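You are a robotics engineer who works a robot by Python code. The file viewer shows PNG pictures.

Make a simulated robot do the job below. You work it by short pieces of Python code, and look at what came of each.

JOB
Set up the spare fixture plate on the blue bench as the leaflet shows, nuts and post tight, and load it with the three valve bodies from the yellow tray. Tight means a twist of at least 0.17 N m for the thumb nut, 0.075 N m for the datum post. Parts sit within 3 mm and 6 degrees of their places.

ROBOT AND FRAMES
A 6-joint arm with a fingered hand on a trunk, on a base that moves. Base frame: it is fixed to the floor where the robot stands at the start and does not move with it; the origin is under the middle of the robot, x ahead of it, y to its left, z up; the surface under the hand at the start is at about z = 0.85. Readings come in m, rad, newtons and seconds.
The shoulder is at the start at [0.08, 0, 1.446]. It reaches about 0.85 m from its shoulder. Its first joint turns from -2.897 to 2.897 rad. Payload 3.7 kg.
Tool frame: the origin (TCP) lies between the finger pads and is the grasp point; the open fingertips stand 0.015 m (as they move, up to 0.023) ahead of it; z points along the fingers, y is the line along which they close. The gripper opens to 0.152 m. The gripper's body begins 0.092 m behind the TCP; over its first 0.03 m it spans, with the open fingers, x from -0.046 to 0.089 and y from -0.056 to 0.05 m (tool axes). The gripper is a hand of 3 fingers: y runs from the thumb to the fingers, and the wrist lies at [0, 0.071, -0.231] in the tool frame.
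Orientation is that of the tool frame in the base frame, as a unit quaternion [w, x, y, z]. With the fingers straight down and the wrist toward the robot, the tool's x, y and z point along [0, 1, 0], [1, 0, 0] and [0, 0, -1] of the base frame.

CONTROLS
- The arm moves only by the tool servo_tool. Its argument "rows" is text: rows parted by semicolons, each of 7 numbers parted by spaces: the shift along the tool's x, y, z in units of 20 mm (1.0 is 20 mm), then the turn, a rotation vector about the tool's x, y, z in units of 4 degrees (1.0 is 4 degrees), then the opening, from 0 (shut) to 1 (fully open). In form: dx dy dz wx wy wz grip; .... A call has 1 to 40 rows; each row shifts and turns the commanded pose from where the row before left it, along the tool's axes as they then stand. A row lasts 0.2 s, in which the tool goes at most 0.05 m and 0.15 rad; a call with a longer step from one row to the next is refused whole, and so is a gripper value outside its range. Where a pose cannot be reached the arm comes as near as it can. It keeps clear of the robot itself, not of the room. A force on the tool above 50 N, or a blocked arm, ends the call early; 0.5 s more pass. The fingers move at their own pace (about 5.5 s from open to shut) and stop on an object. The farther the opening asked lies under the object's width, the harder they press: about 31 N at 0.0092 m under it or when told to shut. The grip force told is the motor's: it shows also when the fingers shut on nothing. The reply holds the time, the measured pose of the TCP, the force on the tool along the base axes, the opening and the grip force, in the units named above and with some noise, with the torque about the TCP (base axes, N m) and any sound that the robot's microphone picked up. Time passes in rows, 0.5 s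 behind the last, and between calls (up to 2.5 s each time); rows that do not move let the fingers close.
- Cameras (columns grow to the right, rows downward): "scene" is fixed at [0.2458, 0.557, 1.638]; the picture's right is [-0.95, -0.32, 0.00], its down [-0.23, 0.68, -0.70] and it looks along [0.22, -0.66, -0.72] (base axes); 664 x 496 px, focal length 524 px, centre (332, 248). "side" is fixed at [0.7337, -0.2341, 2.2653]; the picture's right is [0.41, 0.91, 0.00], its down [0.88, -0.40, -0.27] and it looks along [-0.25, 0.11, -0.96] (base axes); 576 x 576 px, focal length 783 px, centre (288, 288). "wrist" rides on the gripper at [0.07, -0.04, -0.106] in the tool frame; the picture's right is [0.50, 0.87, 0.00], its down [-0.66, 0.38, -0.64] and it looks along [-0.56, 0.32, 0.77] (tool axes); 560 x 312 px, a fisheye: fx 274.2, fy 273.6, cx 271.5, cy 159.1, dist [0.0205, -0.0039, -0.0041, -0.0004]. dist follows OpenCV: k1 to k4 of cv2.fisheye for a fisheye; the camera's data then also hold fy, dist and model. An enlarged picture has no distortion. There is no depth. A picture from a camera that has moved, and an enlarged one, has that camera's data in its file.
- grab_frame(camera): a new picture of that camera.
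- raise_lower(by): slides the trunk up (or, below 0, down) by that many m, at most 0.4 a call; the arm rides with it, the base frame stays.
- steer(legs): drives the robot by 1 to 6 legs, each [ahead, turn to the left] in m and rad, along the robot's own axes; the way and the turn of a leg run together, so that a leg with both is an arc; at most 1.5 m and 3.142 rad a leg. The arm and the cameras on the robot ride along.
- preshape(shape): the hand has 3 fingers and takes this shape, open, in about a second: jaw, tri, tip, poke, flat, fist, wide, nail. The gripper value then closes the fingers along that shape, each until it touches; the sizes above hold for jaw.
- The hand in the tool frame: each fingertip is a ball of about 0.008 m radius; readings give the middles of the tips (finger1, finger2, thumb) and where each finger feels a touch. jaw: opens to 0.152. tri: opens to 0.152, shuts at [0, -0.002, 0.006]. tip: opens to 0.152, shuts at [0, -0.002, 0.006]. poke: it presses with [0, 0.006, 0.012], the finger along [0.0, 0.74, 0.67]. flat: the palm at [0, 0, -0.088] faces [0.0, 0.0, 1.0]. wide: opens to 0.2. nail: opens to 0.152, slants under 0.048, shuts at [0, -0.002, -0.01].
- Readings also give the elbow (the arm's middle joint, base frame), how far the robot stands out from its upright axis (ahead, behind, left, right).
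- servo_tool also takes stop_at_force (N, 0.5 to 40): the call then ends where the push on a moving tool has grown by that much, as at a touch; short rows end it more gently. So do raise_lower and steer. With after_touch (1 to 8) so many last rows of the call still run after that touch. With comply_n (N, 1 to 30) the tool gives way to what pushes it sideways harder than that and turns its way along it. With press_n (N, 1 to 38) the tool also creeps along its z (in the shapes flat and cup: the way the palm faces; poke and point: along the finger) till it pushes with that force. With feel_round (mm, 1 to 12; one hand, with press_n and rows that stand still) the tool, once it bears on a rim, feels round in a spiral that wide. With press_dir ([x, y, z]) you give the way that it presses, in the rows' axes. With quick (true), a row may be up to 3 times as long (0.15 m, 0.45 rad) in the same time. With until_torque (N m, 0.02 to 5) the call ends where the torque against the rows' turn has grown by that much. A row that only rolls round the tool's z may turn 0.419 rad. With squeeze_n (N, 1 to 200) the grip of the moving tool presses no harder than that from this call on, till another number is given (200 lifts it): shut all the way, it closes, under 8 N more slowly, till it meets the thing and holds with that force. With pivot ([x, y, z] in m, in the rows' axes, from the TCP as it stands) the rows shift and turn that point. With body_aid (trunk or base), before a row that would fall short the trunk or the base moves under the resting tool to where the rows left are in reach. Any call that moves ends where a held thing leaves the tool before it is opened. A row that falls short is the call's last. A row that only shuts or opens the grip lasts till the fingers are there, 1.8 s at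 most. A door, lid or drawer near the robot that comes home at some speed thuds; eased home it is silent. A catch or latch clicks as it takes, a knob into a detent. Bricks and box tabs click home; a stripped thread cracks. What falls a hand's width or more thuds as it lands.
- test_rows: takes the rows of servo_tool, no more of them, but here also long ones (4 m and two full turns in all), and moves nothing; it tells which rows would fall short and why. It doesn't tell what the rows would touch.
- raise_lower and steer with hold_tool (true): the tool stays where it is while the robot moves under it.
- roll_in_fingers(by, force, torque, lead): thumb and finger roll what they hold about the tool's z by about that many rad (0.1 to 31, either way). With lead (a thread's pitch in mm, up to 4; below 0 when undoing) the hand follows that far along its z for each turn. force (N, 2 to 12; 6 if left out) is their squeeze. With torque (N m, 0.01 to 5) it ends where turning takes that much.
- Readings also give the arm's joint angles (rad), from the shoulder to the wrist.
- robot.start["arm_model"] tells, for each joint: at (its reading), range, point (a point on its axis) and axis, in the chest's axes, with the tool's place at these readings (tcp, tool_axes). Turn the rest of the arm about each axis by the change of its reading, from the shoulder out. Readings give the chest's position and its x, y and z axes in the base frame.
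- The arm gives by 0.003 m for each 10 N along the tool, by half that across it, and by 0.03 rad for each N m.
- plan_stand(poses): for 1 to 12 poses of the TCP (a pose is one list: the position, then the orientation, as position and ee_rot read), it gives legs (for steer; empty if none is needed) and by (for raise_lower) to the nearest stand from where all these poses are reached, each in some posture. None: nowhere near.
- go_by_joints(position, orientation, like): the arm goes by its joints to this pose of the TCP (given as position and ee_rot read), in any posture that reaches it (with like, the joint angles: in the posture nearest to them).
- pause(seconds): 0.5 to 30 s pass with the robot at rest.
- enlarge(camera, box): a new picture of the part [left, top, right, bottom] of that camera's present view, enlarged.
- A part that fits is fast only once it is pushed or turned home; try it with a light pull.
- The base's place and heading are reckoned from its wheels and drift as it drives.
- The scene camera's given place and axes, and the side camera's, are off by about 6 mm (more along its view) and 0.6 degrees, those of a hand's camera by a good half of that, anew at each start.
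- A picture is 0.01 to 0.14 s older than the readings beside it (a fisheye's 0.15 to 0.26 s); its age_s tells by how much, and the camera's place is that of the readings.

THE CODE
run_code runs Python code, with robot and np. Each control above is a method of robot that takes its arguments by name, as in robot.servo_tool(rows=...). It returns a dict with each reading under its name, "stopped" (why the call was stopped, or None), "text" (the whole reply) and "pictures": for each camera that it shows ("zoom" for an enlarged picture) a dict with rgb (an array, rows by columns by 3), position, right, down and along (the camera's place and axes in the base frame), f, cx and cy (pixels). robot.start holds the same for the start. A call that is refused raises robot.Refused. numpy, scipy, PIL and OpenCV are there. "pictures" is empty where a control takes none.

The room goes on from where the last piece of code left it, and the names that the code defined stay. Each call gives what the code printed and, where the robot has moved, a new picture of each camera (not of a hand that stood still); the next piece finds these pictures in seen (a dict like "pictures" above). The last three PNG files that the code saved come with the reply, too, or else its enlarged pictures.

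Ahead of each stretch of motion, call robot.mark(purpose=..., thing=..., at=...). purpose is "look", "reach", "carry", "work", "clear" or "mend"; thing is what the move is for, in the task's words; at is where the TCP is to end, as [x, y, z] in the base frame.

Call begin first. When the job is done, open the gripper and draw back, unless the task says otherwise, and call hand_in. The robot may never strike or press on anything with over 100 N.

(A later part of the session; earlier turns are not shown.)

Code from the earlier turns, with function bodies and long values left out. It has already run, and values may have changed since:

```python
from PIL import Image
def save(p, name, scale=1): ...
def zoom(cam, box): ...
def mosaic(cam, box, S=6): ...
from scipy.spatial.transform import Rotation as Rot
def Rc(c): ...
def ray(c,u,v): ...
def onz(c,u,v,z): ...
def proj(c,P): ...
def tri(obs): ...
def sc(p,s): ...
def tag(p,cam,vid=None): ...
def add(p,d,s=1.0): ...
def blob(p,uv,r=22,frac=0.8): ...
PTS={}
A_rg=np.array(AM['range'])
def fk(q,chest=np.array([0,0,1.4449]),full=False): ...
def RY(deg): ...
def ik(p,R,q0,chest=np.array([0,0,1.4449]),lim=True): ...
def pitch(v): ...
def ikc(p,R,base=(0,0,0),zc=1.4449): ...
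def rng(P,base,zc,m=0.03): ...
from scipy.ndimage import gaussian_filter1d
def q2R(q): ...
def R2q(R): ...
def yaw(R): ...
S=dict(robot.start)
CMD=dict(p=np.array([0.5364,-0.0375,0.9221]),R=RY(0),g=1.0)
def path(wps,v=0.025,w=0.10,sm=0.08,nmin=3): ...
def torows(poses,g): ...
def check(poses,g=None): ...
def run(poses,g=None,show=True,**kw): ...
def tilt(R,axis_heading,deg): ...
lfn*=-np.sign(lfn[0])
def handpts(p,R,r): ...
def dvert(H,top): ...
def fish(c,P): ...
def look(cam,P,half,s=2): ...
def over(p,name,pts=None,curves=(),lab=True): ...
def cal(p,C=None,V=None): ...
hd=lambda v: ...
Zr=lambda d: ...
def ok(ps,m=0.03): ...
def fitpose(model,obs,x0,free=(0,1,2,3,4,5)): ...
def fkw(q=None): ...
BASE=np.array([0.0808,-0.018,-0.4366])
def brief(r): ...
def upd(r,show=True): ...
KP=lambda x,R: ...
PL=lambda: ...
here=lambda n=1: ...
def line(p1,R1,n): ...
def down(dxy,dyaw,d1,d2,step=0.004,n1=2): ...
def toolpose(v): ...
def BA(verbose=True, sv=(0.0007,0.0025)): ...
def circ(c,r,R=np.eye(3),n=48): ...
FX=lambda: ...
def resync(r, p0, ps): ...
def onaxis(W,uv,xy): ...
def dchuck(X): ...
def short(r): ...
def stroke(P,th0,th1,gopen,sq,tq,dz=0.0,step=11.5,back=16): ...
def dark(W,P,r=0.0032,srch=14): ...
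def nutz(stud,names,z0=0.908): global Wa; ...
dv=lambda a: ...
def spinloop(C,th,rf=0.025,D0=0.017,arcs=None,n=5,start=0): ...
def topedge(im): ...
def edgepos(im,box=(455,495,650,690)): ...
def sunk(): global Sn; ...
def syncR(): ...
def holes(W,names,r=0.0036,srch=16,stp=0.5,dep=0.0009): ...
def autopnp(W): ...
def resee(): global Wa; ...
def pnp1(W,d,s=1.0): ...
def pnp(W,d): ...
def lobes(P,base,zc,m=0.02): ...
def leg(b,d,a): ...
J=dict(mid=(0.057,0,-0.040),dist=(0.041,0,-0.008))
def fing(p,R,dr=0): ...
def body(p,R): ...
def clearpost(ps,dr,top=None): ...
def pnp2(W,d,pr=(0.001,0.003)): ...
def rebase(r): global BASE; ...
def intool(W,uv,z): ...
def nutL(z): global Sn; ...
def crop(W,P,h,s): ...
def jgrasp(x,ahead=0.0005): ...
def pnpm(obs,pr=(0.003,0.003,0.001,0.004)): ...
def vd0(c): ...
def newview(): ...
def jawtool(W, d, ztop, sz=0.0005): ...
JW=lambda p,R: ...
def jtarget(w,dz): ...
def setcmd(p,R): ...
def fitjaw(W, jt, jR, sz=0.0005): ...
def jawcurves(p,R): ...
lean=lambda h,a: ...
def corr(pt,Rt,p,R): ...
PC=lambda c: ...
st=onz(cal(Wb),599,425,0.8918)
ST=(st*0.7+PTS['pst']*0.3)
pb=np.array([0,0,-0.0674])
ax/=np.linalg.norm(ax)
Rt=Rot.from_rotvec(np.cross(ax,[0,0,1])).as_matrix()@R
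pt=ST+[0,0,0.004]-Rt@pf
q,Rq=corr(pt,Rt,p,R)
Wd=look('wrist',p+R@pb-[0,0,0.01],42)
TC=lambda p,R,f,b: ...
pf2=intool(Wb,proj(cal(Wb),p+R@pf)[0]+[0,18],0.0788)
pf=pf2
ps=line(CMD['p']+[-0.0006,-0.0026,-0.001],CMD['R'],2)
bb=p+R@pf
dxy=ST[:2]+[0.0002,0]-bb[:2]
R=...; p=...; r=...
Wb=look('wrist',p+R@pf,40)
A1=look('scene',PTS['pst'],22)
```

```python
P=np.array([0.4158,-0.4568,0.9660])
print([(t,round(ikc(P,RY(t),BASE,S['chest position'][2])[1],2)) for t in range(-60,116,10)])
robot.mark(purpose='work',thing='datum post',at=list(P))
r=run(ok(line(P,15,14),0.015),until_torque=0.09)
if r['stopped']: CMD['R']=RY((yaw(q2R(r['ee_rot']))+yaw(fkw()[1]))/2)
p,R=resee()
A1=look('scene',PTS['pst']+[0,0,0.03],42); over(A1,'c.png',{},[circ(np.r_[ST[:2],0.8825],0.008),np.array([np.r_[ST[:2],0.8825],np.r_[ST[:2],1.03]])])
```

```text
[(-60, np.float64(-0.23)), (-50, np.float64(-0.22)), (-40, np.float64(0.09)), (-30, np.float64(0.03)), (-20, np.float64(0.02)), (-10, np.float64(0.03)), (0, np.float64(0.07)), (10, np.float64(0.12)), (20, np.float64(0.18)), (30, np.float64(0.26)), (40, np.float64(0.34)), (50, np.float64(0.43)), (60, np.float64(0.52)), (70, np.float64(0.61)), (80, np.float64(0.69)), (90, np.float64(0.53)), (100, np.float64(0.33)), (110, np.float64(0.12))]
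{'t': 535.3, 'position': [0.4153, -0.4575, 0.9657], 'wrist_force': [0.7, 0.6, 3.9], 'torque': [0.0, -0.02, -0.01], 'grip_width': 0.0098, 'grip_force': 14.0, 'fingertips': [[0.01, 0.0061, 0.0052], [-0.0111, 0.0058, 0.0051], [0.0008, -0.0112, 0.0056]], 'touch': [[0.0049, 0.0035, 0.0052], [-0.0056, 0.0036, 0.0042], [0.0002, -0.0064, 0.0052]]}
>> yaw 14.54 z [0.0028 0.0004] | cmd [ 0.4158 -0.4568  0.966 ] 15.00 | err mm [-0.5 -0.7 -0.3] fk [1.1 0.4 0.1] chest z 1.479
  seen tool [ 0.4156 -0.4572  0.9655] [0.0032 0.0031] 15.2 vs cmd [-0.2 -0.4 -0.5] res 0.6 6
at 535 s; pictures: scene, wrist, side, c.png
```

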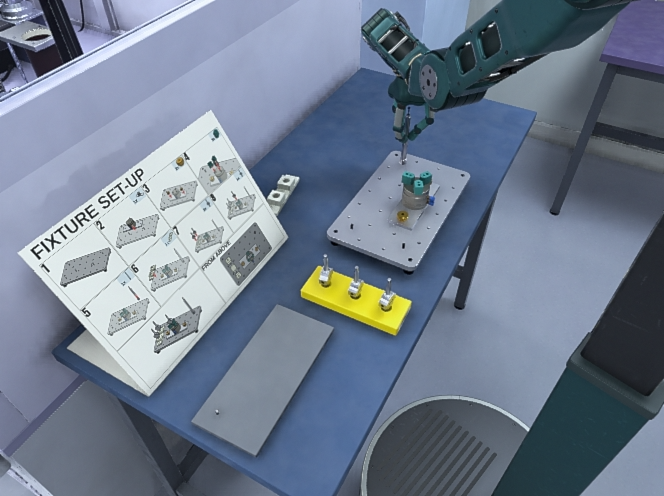

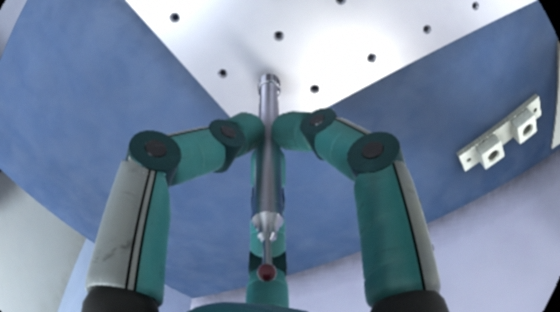

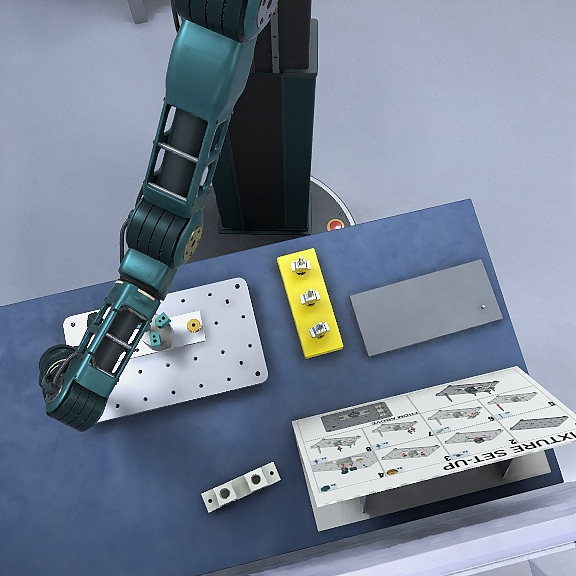

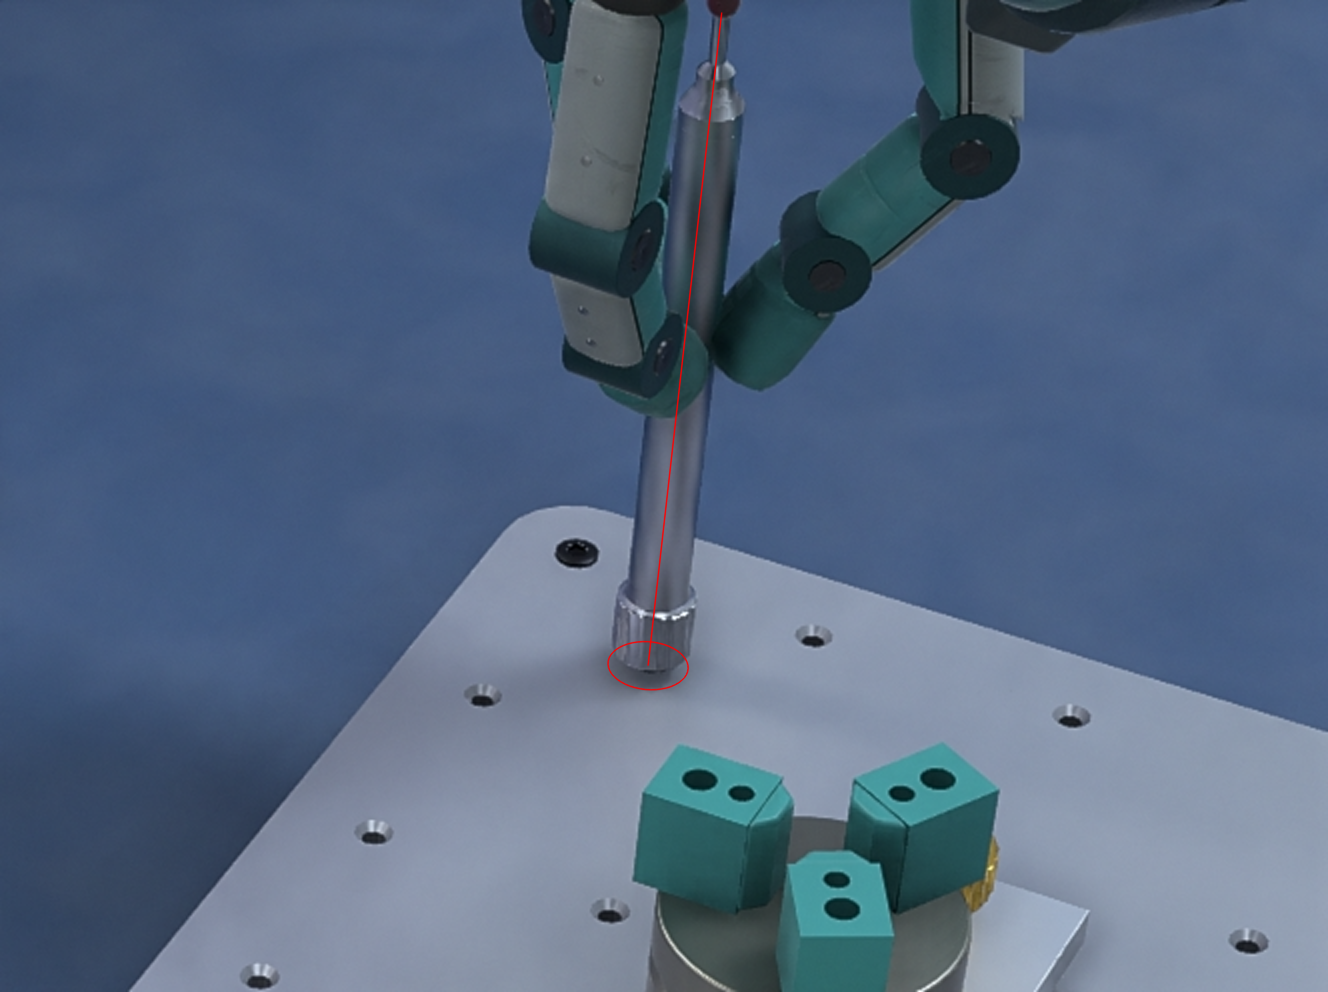

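```python
FT=[]
def foot():
    A=look('scene',PTS['pst'],22); g=A['rgb'].astype(float).mean(2)
    pr=gaussian_filter1d(g[440:530,645:695].mean(1),2); y=440+np.argmax(pr); FT.append(A['rgb'][380:660,560:780]); return y
print('ring y',foot())
r=run(ok(line(P-[0,0,0.0001],-22,6),0.015),show=False,until_torque=0.09); print(short(r)); assert not r['stopped']
print('ring y',foot())
P=np.array([0.4161,-0.4567,0.9640])
for i in range(2):
    r=stroke(P,108,-22,0.13,12,0.09,dz=0.0005,step=9,back=15); print('ring y',foot())
    if r['stopped']: break
p,R=resee()
Image.fromarray(np.hstack(FT)).save('a.png')
```

```text
ring y 474
F[-0.7, 1.4, 3.5] Tz 0.03 w 0.0099 gf 14.0 yaw -22.6 z 0.9650 t 537.0 []
ring y 475
  grip F[0.3, -1.4, -0.1] Tz 0.04 w 0.0073 gf 12.3 yaw 107.6 z 0.9618 t 542.3 []
  turn F[-2.3, 0.5, 0.4] Tz 0.00 w 0.0068 gf 11.8 yaw -22.6 z 0.9602 t 545.7 []
ring y 478
  grip F[0.1, -0.4, -0.1] Tz -0.01 w 0.0092 gf 9.7 yaw 107.6 z 0.9621 t 550.2 []
  turn F[1.8, 0.6, -0.8] Tz -0.01 w 0.0089 gf 11.9 yaw -22.4 z 0.9617 t 553.6 []
ring y 481
  seen tool [ 0.4169 -0.4569  0.9613] [-0.0101  0.0044] -19.1 vs cmd [ 0.8 -0.2 -2.2] res 0.9 5
at 554 s; pictures: scene, wrist, side, a.png
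```

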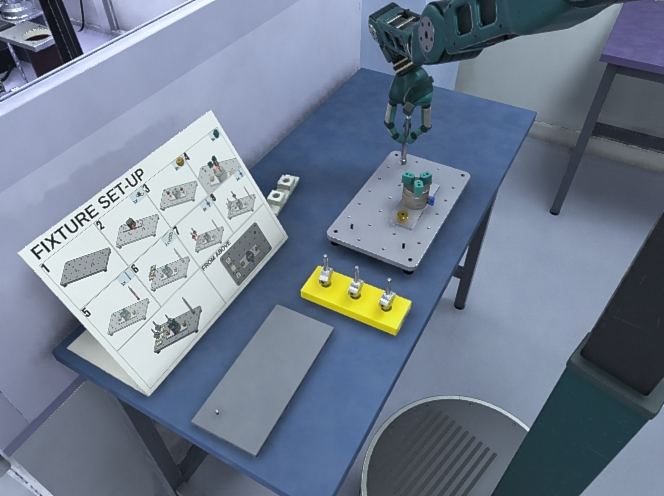

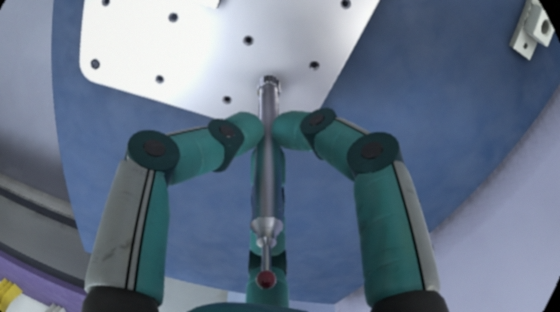

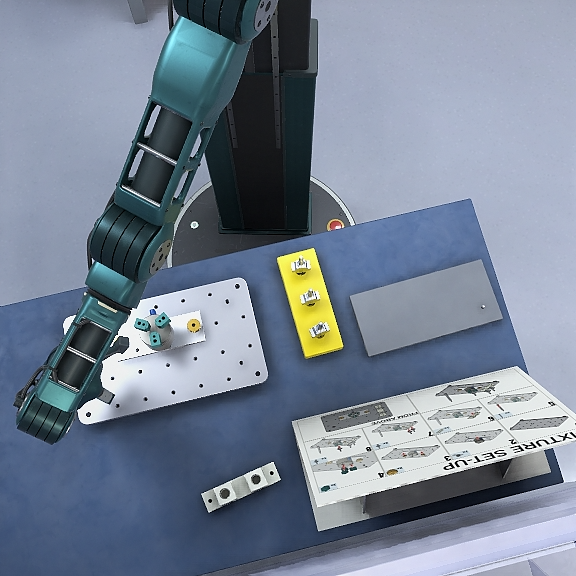

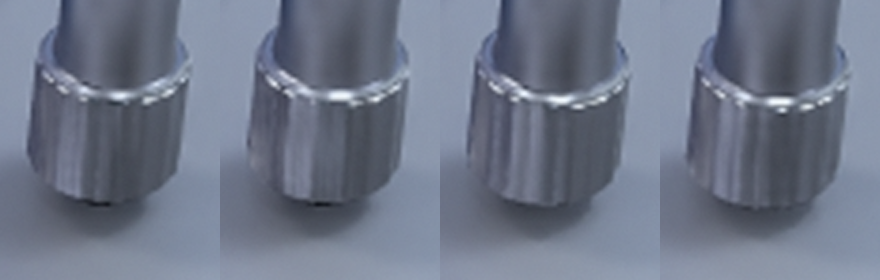

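```python
y0=481
for i in range(9):
    r=stroke(P,108,-22,0.13,18,0.06,dz=0.0005,step=9,back=15); y=foot(); print('ring y',y,S['chest position'][2])
    if r['stopped'] or y-y0<1: break
    y0=y
p,R=resee()
Image.fromarray(np.hstack(FT[-6:])).save('a.png')
```

```text
grip F[0.2, -0.5, -0.5] Tz 0.02 w 0.0086 gf 17.6 yaw 107.7 z 0.9640 t 558.1 []
  turn F[-1.5, 0.4, -0.2] Tz 0.02 w 0.0083 gf 17.7 yaw -22.4 z 0.9629 t 561.6 []
ring y 484 1.4787
  grip F[-0.1, 0.1, 0.2] Tz -0.02 w 0.0083 gf 13.0 yaw 107.4 z 0.9654 t 565.5 []
  turn F[1.9, -0.2, 0.0] Tz 0.03 w 0.0085 gf 17.7 yaw -22.7 z 0.9639 t 569.0 []
ring y 487 1.4787
  grip F[1.1, -0.4, 0.3] Tz 0.01 w 0.0066 gf 12.3 yaw 107.5 z 0.9657 t 573.4 []
  turn F[-0.8, -0.1, 0.6] Tz 0.01 w 0.0065 gf 12.2 yaw -22.8 z 0.9656 t 576.9 []
ring y 489 1.4785
  grip F[-0.3, 0.7, -0.6] Tz -0.02 w 0.0081 gf 12.6 yaw 107.2 z 0.9661 t 581.2 []
  turn F[1.0, 3.4, -0.7] Tz 0.02 w 0.0090 gf 17.4 yaw -22.7 z 0.9659 t 585.4 []
ring y 492 1.478
  grip F[-0.5, -0.7, 2.1] Tz 0.00 w 0.0074 gf 12.7 yaw 107.2 z 0.9680 t 590.2 []
  turn F[0.1, 0.5, 0.7] Tz 0.03 w 0.0082 gf 12.1 yaw -23.0 z 0.9673 t 593.6 []
ring y 495 1.477
  grip F[0.4, 0.2, 0.1] Tz 0.01 w 0.0077 gf 17.3 yaw 106.9 z 0.9674 t 597.9 []
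  turn F[3.4, 0.9, -0.1] Tz 0.03 w 0.0077 gf 18.3 yaw -23.0 z 0.9688 t 601.3 []
ring y 498 1.477
  grip F[0.7, -1.0, 0.6] Tz -0.02 w 0.0063 gf 12.3 yaw 107.0 z 0.9683 t 605.5 []
  turn F[2.2, -0.1, 0.6] Tz 0.02 w 0.0058 gf 17.7 yaw -23.4 z 0.9694 t 609.2 []
ring y 501 1.478
  grip F[1.3, -0.7, 0.2] Tz 0.02 w 0.0079 gf 12.8 yaw 106.9 z 0.9691 t 613.8 []
  turn F[1.3, 0.0, -0.1] Tz 0.06 w 0.0076 gf 16.1 yaw -23.3 z 0.9684 t 617.3 []
ring y 503 1.4777
  grip F[-0.2, -0.9, -0.3] Tz 0.02 w 0.0097 gf 13.2 yaw 106.9 z 0.9698 t 621.9 []
  turn F[-0.5, 0.5, -0.5] Tz 0.00 w 0.0096 gf 17.6 yaw 78.2 z 0.9695 t 623.3 ['stopped in row 5: the torque grew by the amount asked; the commanded pose is now the measured one']
ring y 505 1.4779
  seen tool [ 0.416  -0.4566  0.9701] [-0.0016  0.0025] 78.3 vs cmd [-0.1  0.1  6.6] res 0.4 5
at 623 s; pictures: scene, wrist, side, a.png
```

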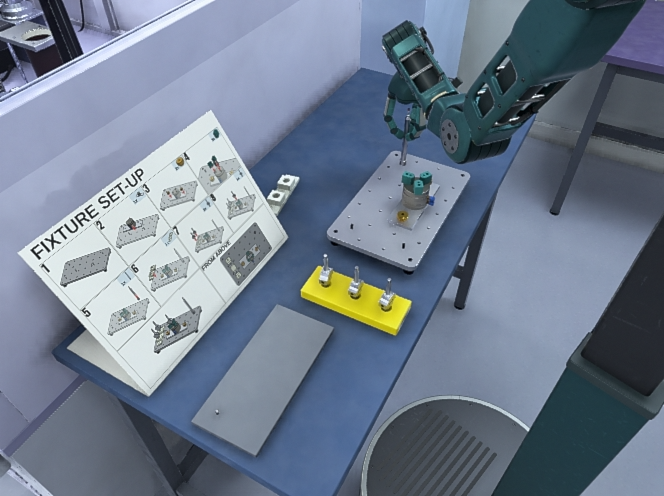

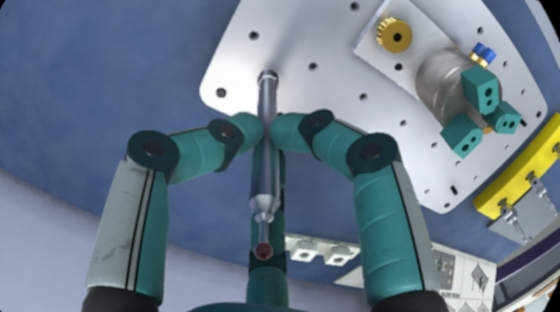

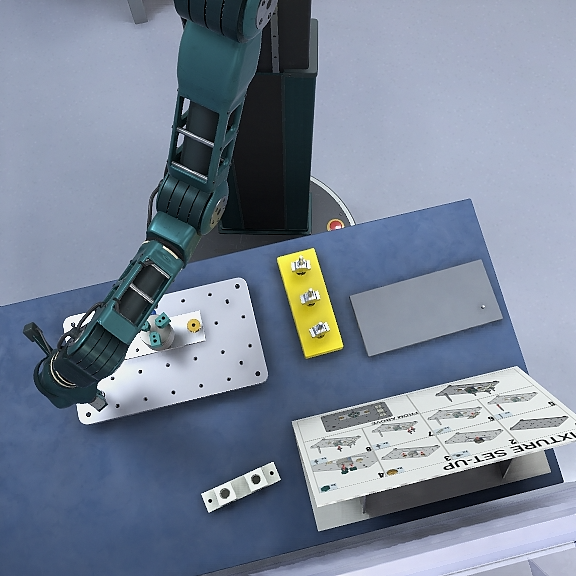

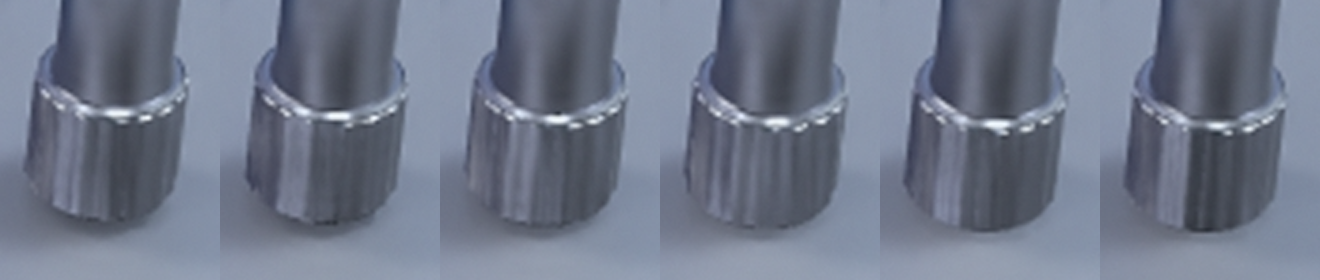

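```python
setcmd(p,R); print(CMD['p'],yaw(CMD['R']))
g=robot.grab_frame(camera='side'); print([k for k in g])
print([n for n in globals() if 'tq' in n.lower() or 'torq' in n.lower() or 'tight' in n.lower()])
def turn(a,n,**kw):
    ps=line(CMD['p'],Zr(-a)@CMD['R'],n); return run(ok(ps,0.015),show=False,**kw)
r=run(ok(here(2)+line(CMD['p'],Zr(-6)@CMD['R'],3),0.015),show=False,squeeze_n=28); print(short(r)); foot()
Image.fromarray(np.hstack(FT[-2:])).resize((880,560)).save('a.png')
```

```text
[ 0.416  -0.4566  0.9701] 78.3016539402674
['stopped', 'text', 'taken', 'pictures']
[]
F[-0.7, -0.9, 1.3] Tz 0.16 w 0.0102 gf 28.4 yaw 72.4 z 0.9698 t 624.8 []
at 625 s; pictures: scene, wrist, side, a.png
```

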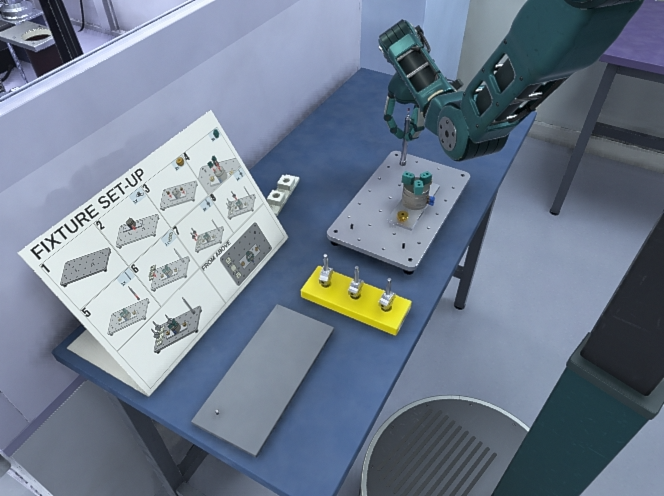

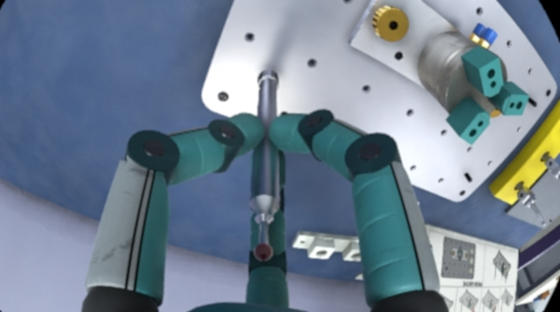

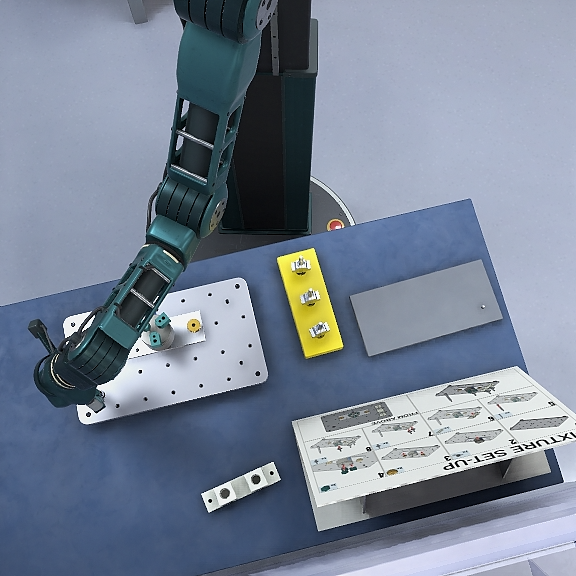

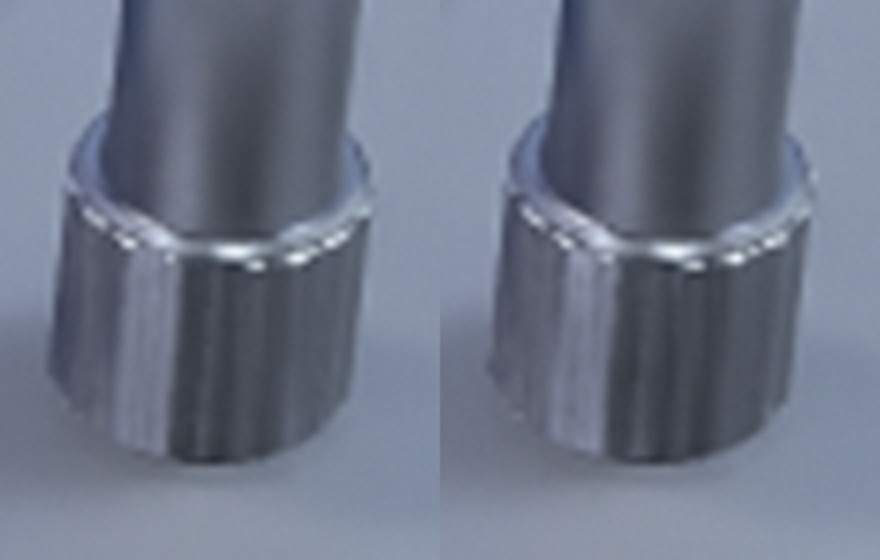

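```python
for i in range(3):
    r=upd(robot.pause(seconds=0.5),False); print(r['torque'],r['mean force'],r['grip_force'],short(r)[-30:])
p,R=resee()
print({k:PTS[k] for k in PTS if k[:2] in('ne','nd')})
NC=(PTS['neB0']+PTS['neB1'])/2
N0=look('wrist',NC,45); over(N0,'a.png',{k:PTS[k] for k in PTS if k[:2]=='ne'})
N1=look('scene',NC,28); over(N1,'b.png',{k:PTS[k] for k in PTS if k[:2]=='ne'})
N2=look('side',NC,48); over(N2,'c.png',{k:PTS[k] for k in PTS if k[:2]=='ne'})
```

```text
[0.0, -0.04, 0.12] [-0.77, 0.24, 0.0] 28.0 0 yaw 72.4 z 0.9698 t 625.3 []
[-0.02, -0.01, 0.14] [-0.54, 0.07, -0.35] 28.0 0 yaw 72.4 z 0.9698 t 625.8 []
[-0.01, -0.01, 0.16] [-0.28, 0.58, -0.06] 28.0 0 yaw 72.4 z 0.9698 t 626.3 []
  seen tool [ 0.4158 -0.4566  0.9698] [-0.0004  0.0021] 72.6 vs cmd [-0.2  0.  -0.3] res 0.4 6
{'neA': array([ 0.6429, -0.3616,  0.8577]), 'neB0': array([ 0.66  , -0.3231,  0.8744]), 'neB1': array([ 0.6603, -0.2649,  0.8744]), 'neC': array([ 0.6437, -0.2256,  0.8573]), 'neD': array([ 0.6782, -0.2261,  0.8558]), 'neL': array([ 0.6607, -0.2357,  0.858 ]), 'neE': array([ 0.6766, -0.362 ,  0.8585]), 'neR': array([ 0.6597, -0.3519,  0.858 ]), 'nd0': array([ 0.3513, -0.1868,  0.8947]), 'nd1': array([ 0.4656, -0.208 ,  0.8945])}
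neA (81,277) neB0 (321,485) neB1 (708,533) neC (977,396) neD (861,509) neL (860,454) neE (12,412) neR (113,354) 
neA (991,330) neB0 (757,377) neB1 (580,649) neC (591,974) neD (341,922) neL (497,890) neE (760,275) neR (848,346) 
neA (111,672) neB0 (393,668) neB1 (768,498) neC (974,284) neD (1067,507) neL (958,421) neE (197,894) neR (218,753)
at 626 s; pictures: scene, wrist, side, a.png, b.png, c.png
```

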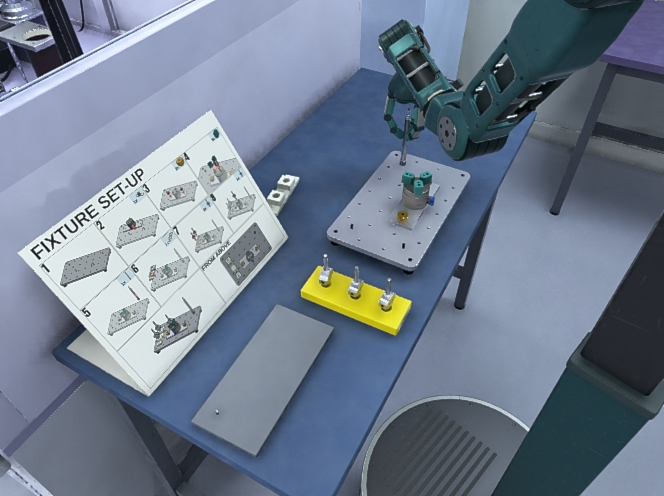

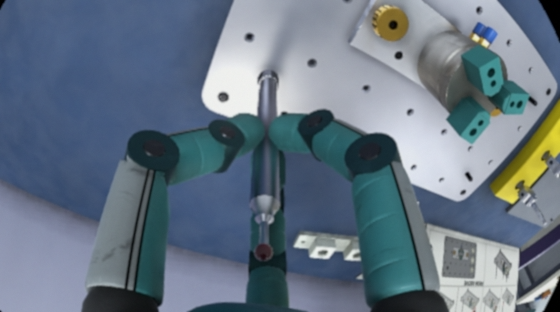

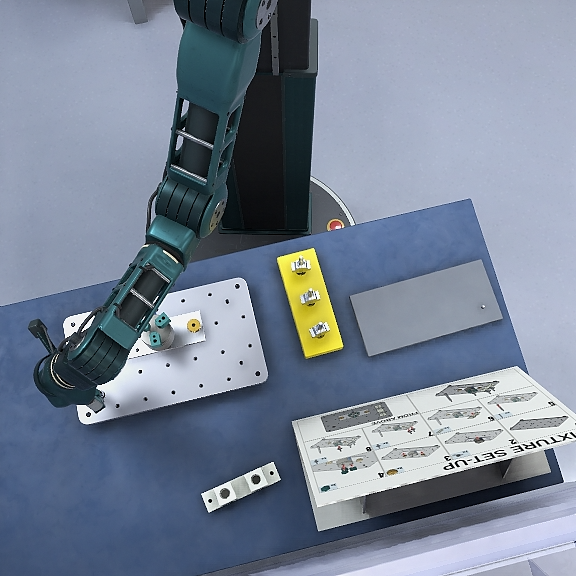

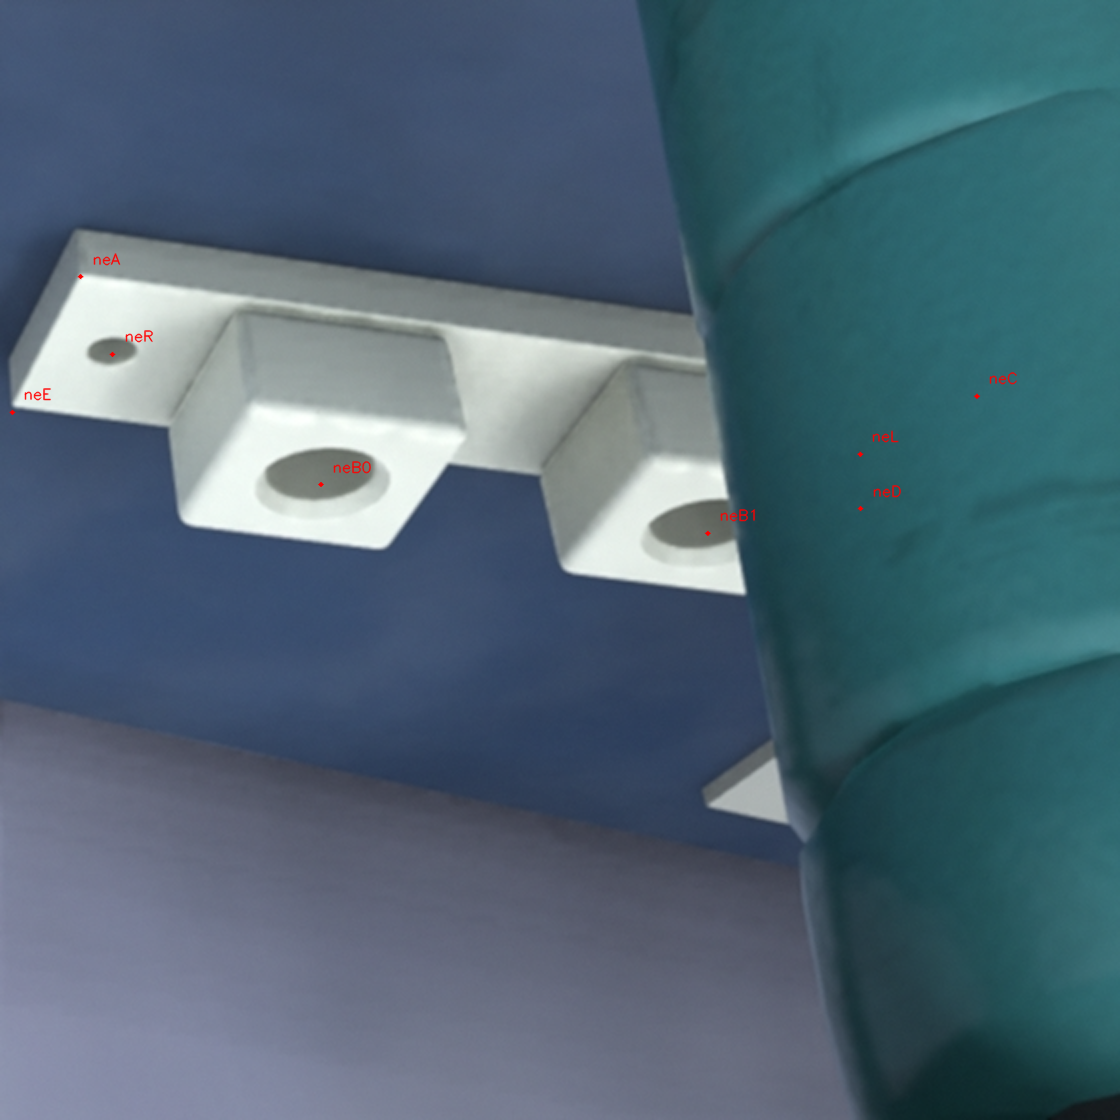

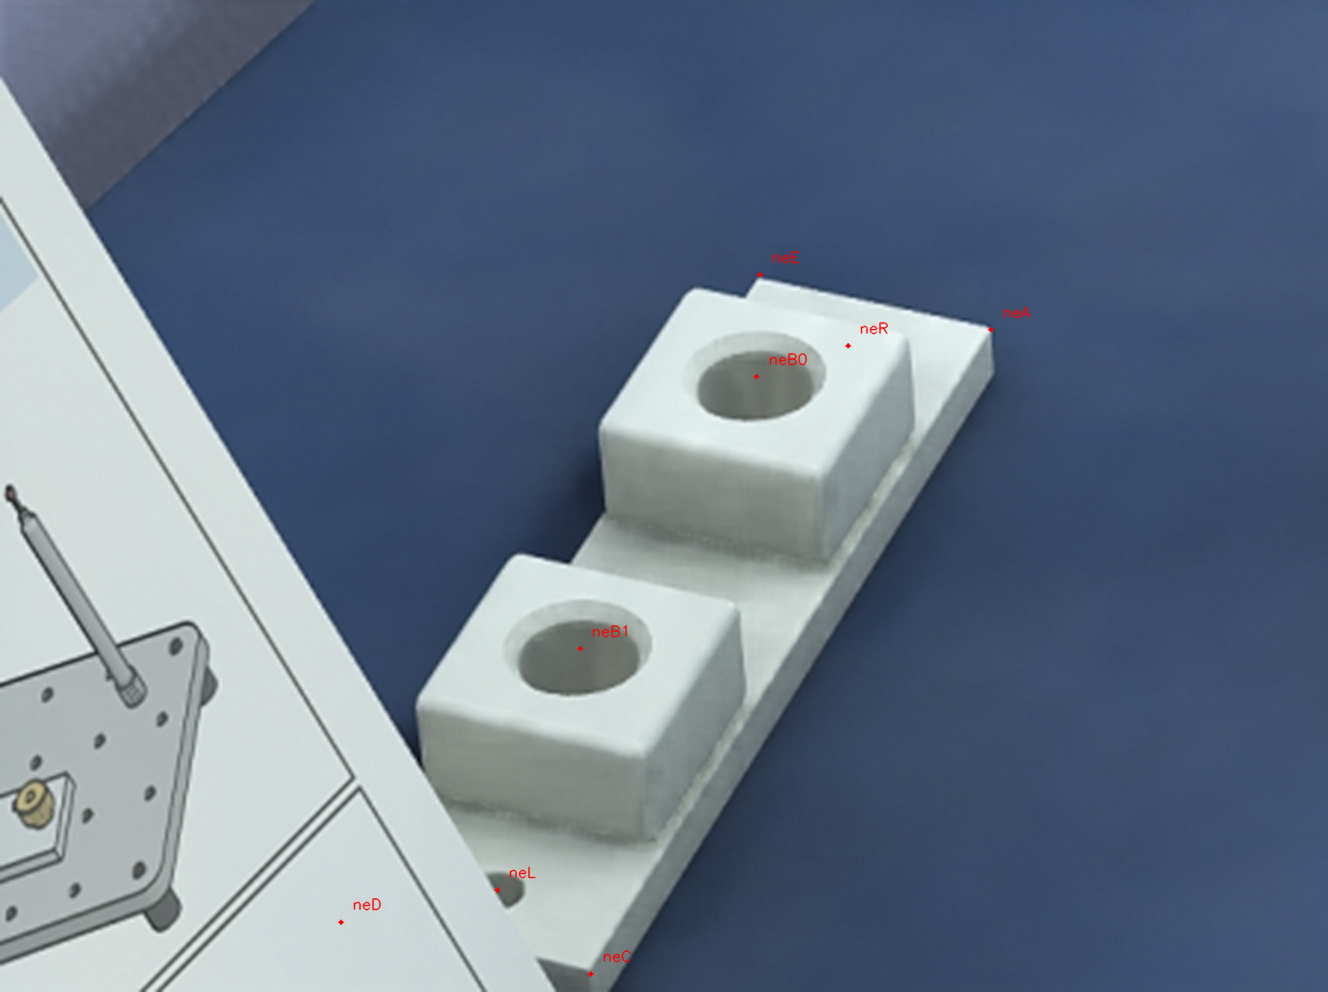

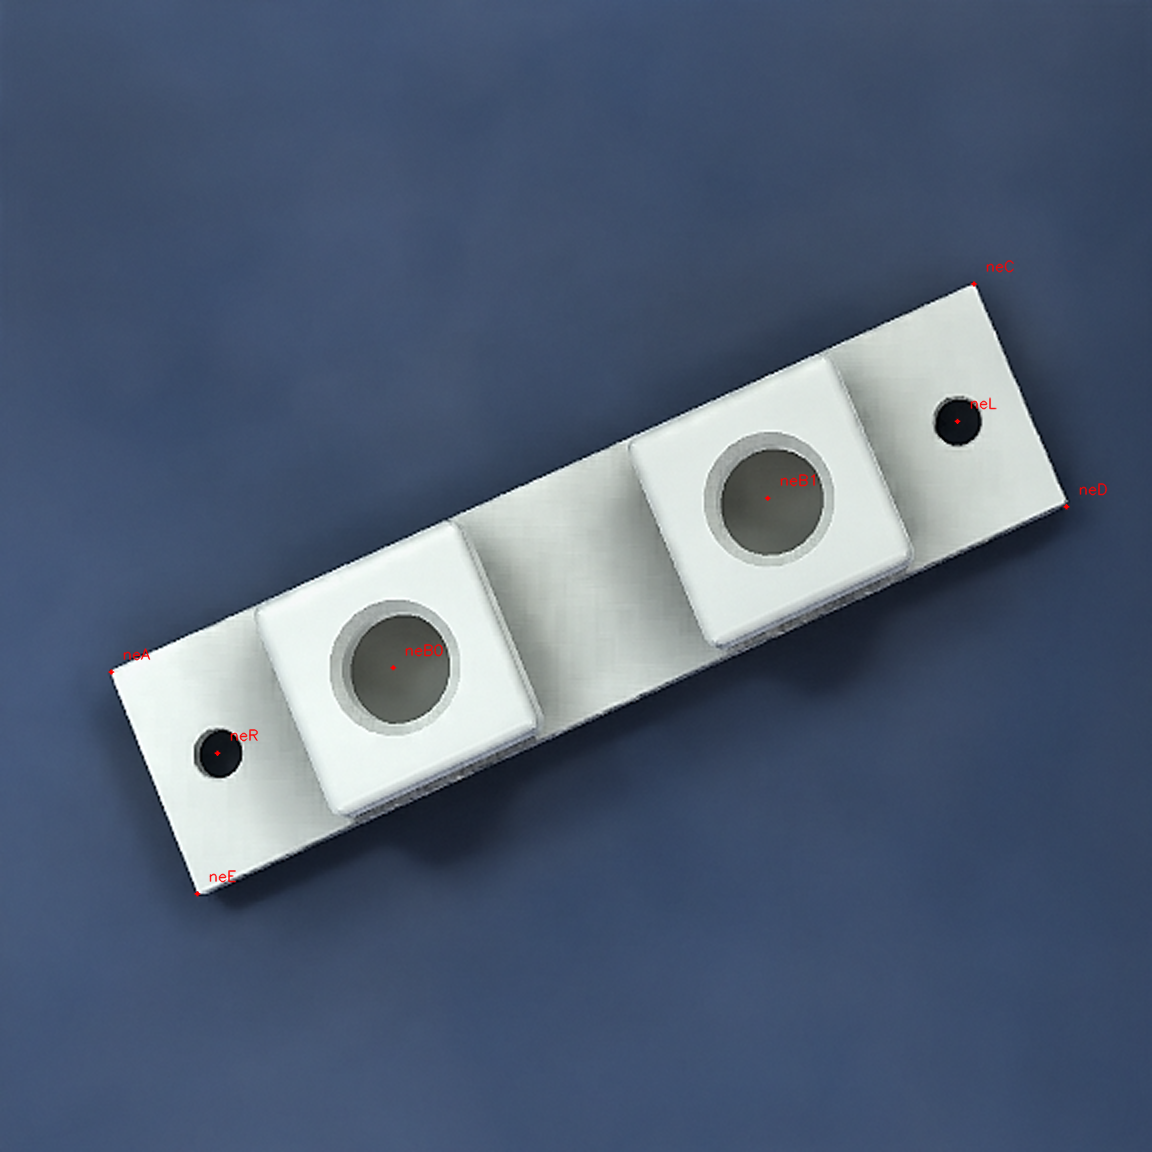

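```python
NM=dict(neR=[-0.058,0,0.008],neL=[0.058,0,0.008],neB0=[-0.029,0,0.024],neB1=[0.029,0,0.024],neA=[-0.068,0.017,0.008],neE=[-0.068,-0.017,0.008],neC=[0.068,0.017,0.008],neD=[0.068,-0.017,0.008])
NM={k:np.array(v) for k,v in NM.items()}
xN,RN=fitpose(NM,[(N0,dict(neA=(82,276),neR=(112,351),neB0=(323,483),neE=(12,406))),(N1,dict(neA=(992,328),neB0=(755,376),neB1=(578,648),neE=(759,279),neC=(592,972))),(N2,dict(neA=(111,673),neB0=(395,668),neB1=(770,498),neC=(974,284),neD=(1067,503),neL=(958,421),neE=(199,893),neR=(218,753)))],[0.66,-0.294,0.85,89.4,0,0],free=(0,1,2,3))
DC=(PTS['nd0']+PTS['nd1'])/2; hD=hd(PTS['nd1']-PTS['nd0']); print(DC,hD,np.linalg.norm(PTS['nd1']-PTS['nd0']))
G=xN[:3]+RN@[0.029,0,0.026]; GP=np.r_[DC[:2],0.8825]+Zr(hD)@[0.029,0,0.026]; print(G,GP)
for zc in (1.478,1.46,1.45,1.44,1.42):
    print(zc,rng(G,BASE,zc,0.0),rng(G+[0,0,0.03],BASE,zc,0.0),round(ikc(G,RY(149.4),BASE,zc)[1],3),[rng(GP+[0,0,dz],BASE,zc,0.0) for dz in (0,0.016,0.03)])
print(ikc(G,RY(149.4),BASE,1.44)[0],A_rg.T)
print({k:PTS[k] for k in PTS if k[:2]=='lf'},lfn,J)
A2=look('side',np.array([0.7,-0.2,0.9]),70); over(A2,'c.png',{k:PTS[k] for k in PTS if k[:2]=='lf'})
```

```text
pose [ 0.6602 -0.2938  0.8499 89.563   0.      0.    ] res [-0.9  0.8  1.3  2.9 -0.4 -1.5  0.7  3.4  0.5  1.   0.8  5.1  1.4  3.8 -0.2 -0.3 -1.3 -2.2 -0.3 -2.3  0.7 -1.  -1.1  1.3 -0.6  0.1 -0.6  0.1 -1.2  0.6  0.1
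  1.6  1.   0.4]
[ 0.4084 -0.1974  0.8946] -10.534923036713433 0.11620888808292713
[ 0.6605 -0.2648  0.8759] [ 0.4369 -0.2027  0.9085]
1.478 (121, 153) (99, 151) 0.137 [(43, 145), (49, 145), (53, 145)]
1.46 (107, 151) (89, 151) 0.105 [(49, 145), (53, 145), (57, 145)]
1.45 (101, 151) (83, 151) 0.092 [(51, 145), (57, 145), (61, 145)]
1.44 (95, 151) (79, 151) 0.082 [(55, 145), (59, 145), (63, 145)]
1.42 (83, 151) (69, 151) 0.065 [(61, 145), (65, 145), (69, 143)]
[-0.0662  0.5459  0.      0.9283 -0.1423 -0.7873 -2.9202] [[-2.8623 -1.1519  0.      0.0349 -2.8623 -2.0071 -3.002 ]
 [ 2.8623  2.1642  0.      2.5656  2.8623  0.9599  3.002 ]]
{'lfBL': array([0.6713, 0.2374, 0.8617]), 'lfBR': array([ 0.5979, -0.1588,  0.862 ]), 'lfTR': array([ 0.7278, -0.1833,  1.089 ])} [-0.8503  0.1599  0.5014] {'mid': (0.057, 0, -0.04), 'dist': (0.041, 0, -0.008)}
lfBR (560,63) lfTR (746,652)
at 626 s; pictures: c.png
```

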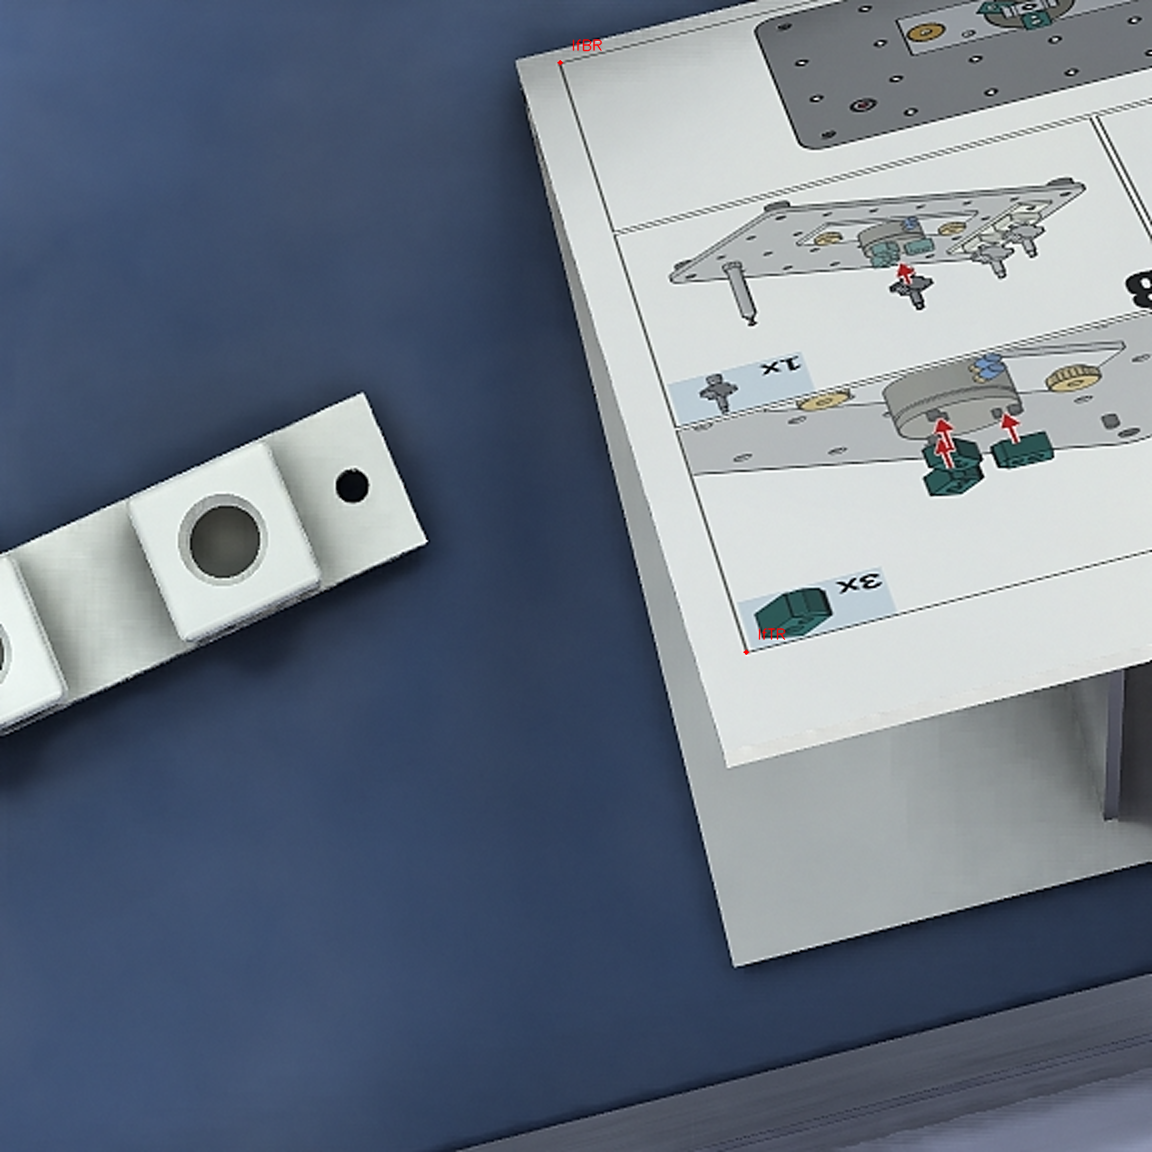

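```python
for k in NM: PTS[k]=xN[:3]+RN@NM[k]
G=xN[:3]+RN@[0.0325,0,0.026]; p0=CMD['p'].copy(); H=G+[0,-0.002,0.026]
def dleaf(X):
    a=np.array([0.592,-0.170,0.852]); u=PTS['lfBL']-PTS['lfBR']; u/=np.linalg.norm(u); v=PTS['lfTR']-PTS['lfBR']; v/=np.linalg.norm(v)
    D=X-a; C=a+np.clip(D@u,0,0.43)[:,None]*u+np.clip(D@v,0,0.32)[:,None]*v; return np.linalg.norm(X-C,axis=1)
TOP=np.r_[ST[:2],1.0315]
ps=path([(p0+[0,0,0.095],80),((0.53,-0.39,1.05),115),((0.645,-0.305,0.95),143),(H+[0,-0.008,0.015],149),(H,150.5)],v=0.022,w=0.1,sm=0.05); ps+=ps[-1:]
print(len(ps)); ok(ps,0.01)
cl=min(dvert(fing(p_,R_,0.008),TOP)-0.015 for p_,R_ in ps); print('post',cl,'leaf',min(dleaf(fing(p_,R_,0.008)).min()-0.015 for p_,R_ in ps),min(dleaf(body(p_,R_)).min() for p_,R_ in ps),min(dleaf(np.array([p_+R_@[0,0.071,-0.231],p_+R_@[0,0.03,-0.17]])).min() for p_,R_ in ps))
print(robot.test_rows(rows=torows(ps,0.31))['text'])
```

```text
27
post 0.01566770759272567 leaf 0.009519432297164638 0.02913863925948791 0.09302096099370148
every row is in reach
fingertips at the last pose, as now bent (base frame): [[0.653, -0.269, 0.897], [0.662, -0.252, 0.897], [0.672, -0.269, 0.897]]
at 626 s; pictures: scene, wrist, side
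```

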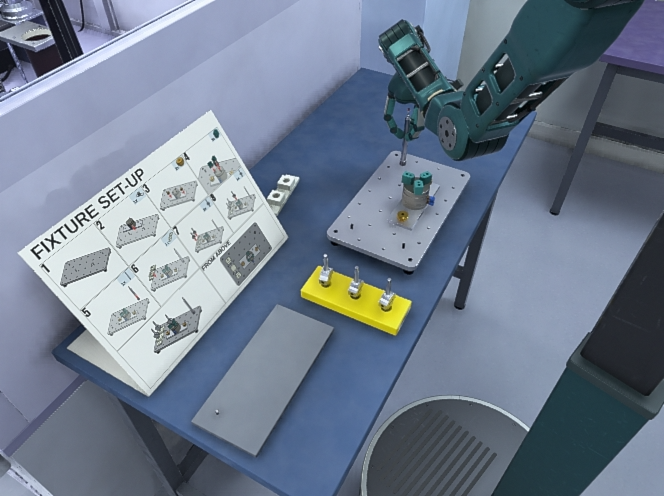

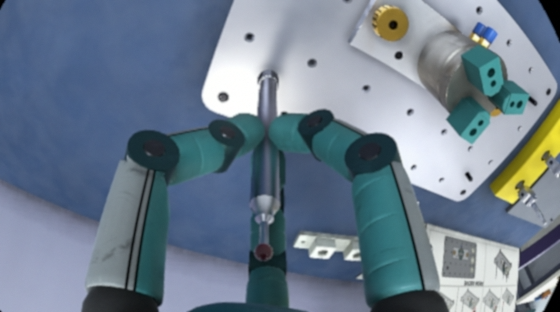

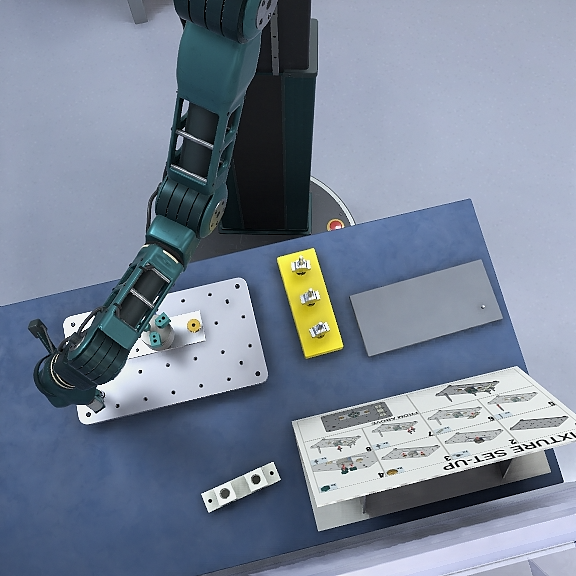

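```python
H=G+[0,-0.006,0.024]
ps=path([(p0+[0,0,0.095],80),((0.53,-0.39,1.05),115),((0.645,-0.31,0.95),143),(H+[0,-0.010,0.015],149),(H,150.5)],v=0.022,w=0.1,sm=0.05); ps+=ps[-1:]; ok(ps,0.01)
robot.mark(purpose='clear',thing='datum post',at=list(p0+[0,0,0.095]))
r=run(here(1),0.22,show=False); print(short(r),np.round((np.array(r['position'])-CMD['p'])*1000,1))
robot.mark(purpose='reach',thing='nest',at=list(G))
r=run(ps,0.31)
newview(); Wa=look('wrist',G,150); over(Wa,'a.png',{k:PTS[k] for k in NM})
A1=look('scene',ST+[0,0,0.06],55); over(A1,'b.png',{},[circ(np.r_[ST[:2],0.8825],0.008),np.array([np.r_[ST[:2],0.8825],np.r_[ST[:2],1.0285]])])
```

```text
F[-0.2, 1.4, -0.1] Tz -0.02 w 0.0342 gf 0.1 yaw 72.2 z 0.9716 t 627.5 [] [0.6 1.4 1.5]
{'t': 633.2, 'position': [0.6613, -0.2678, 0.9011], 'wrist_force': [0.8, -0.6, -0.8], 'torque': [-0.02, -0.01, 0.01], 'grip_width': 0.0479, 'grip_force': 0.1, 'fingertips': [[0.0267, 0.0165, 0.0063], [-0.0267, 0.016, 0.0069], [-0.0002, -0.0325, 0.0065]]}
>> yaw 150.26 z [-0.0007 -0.0027] | cmd [ 0.6605 -0.2673  0.8999] 150.50 | err mm [ 0.8 -0.5  1.2] fk [ 0.9 -0.6  1.3] chest z 1.4784
neL (572,607) neB0 (573,201) neB1 (571,536) neC (642,641) neD (501,639)
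at 633 s; pictures: scene, wrist, side, a.png, b.png
```

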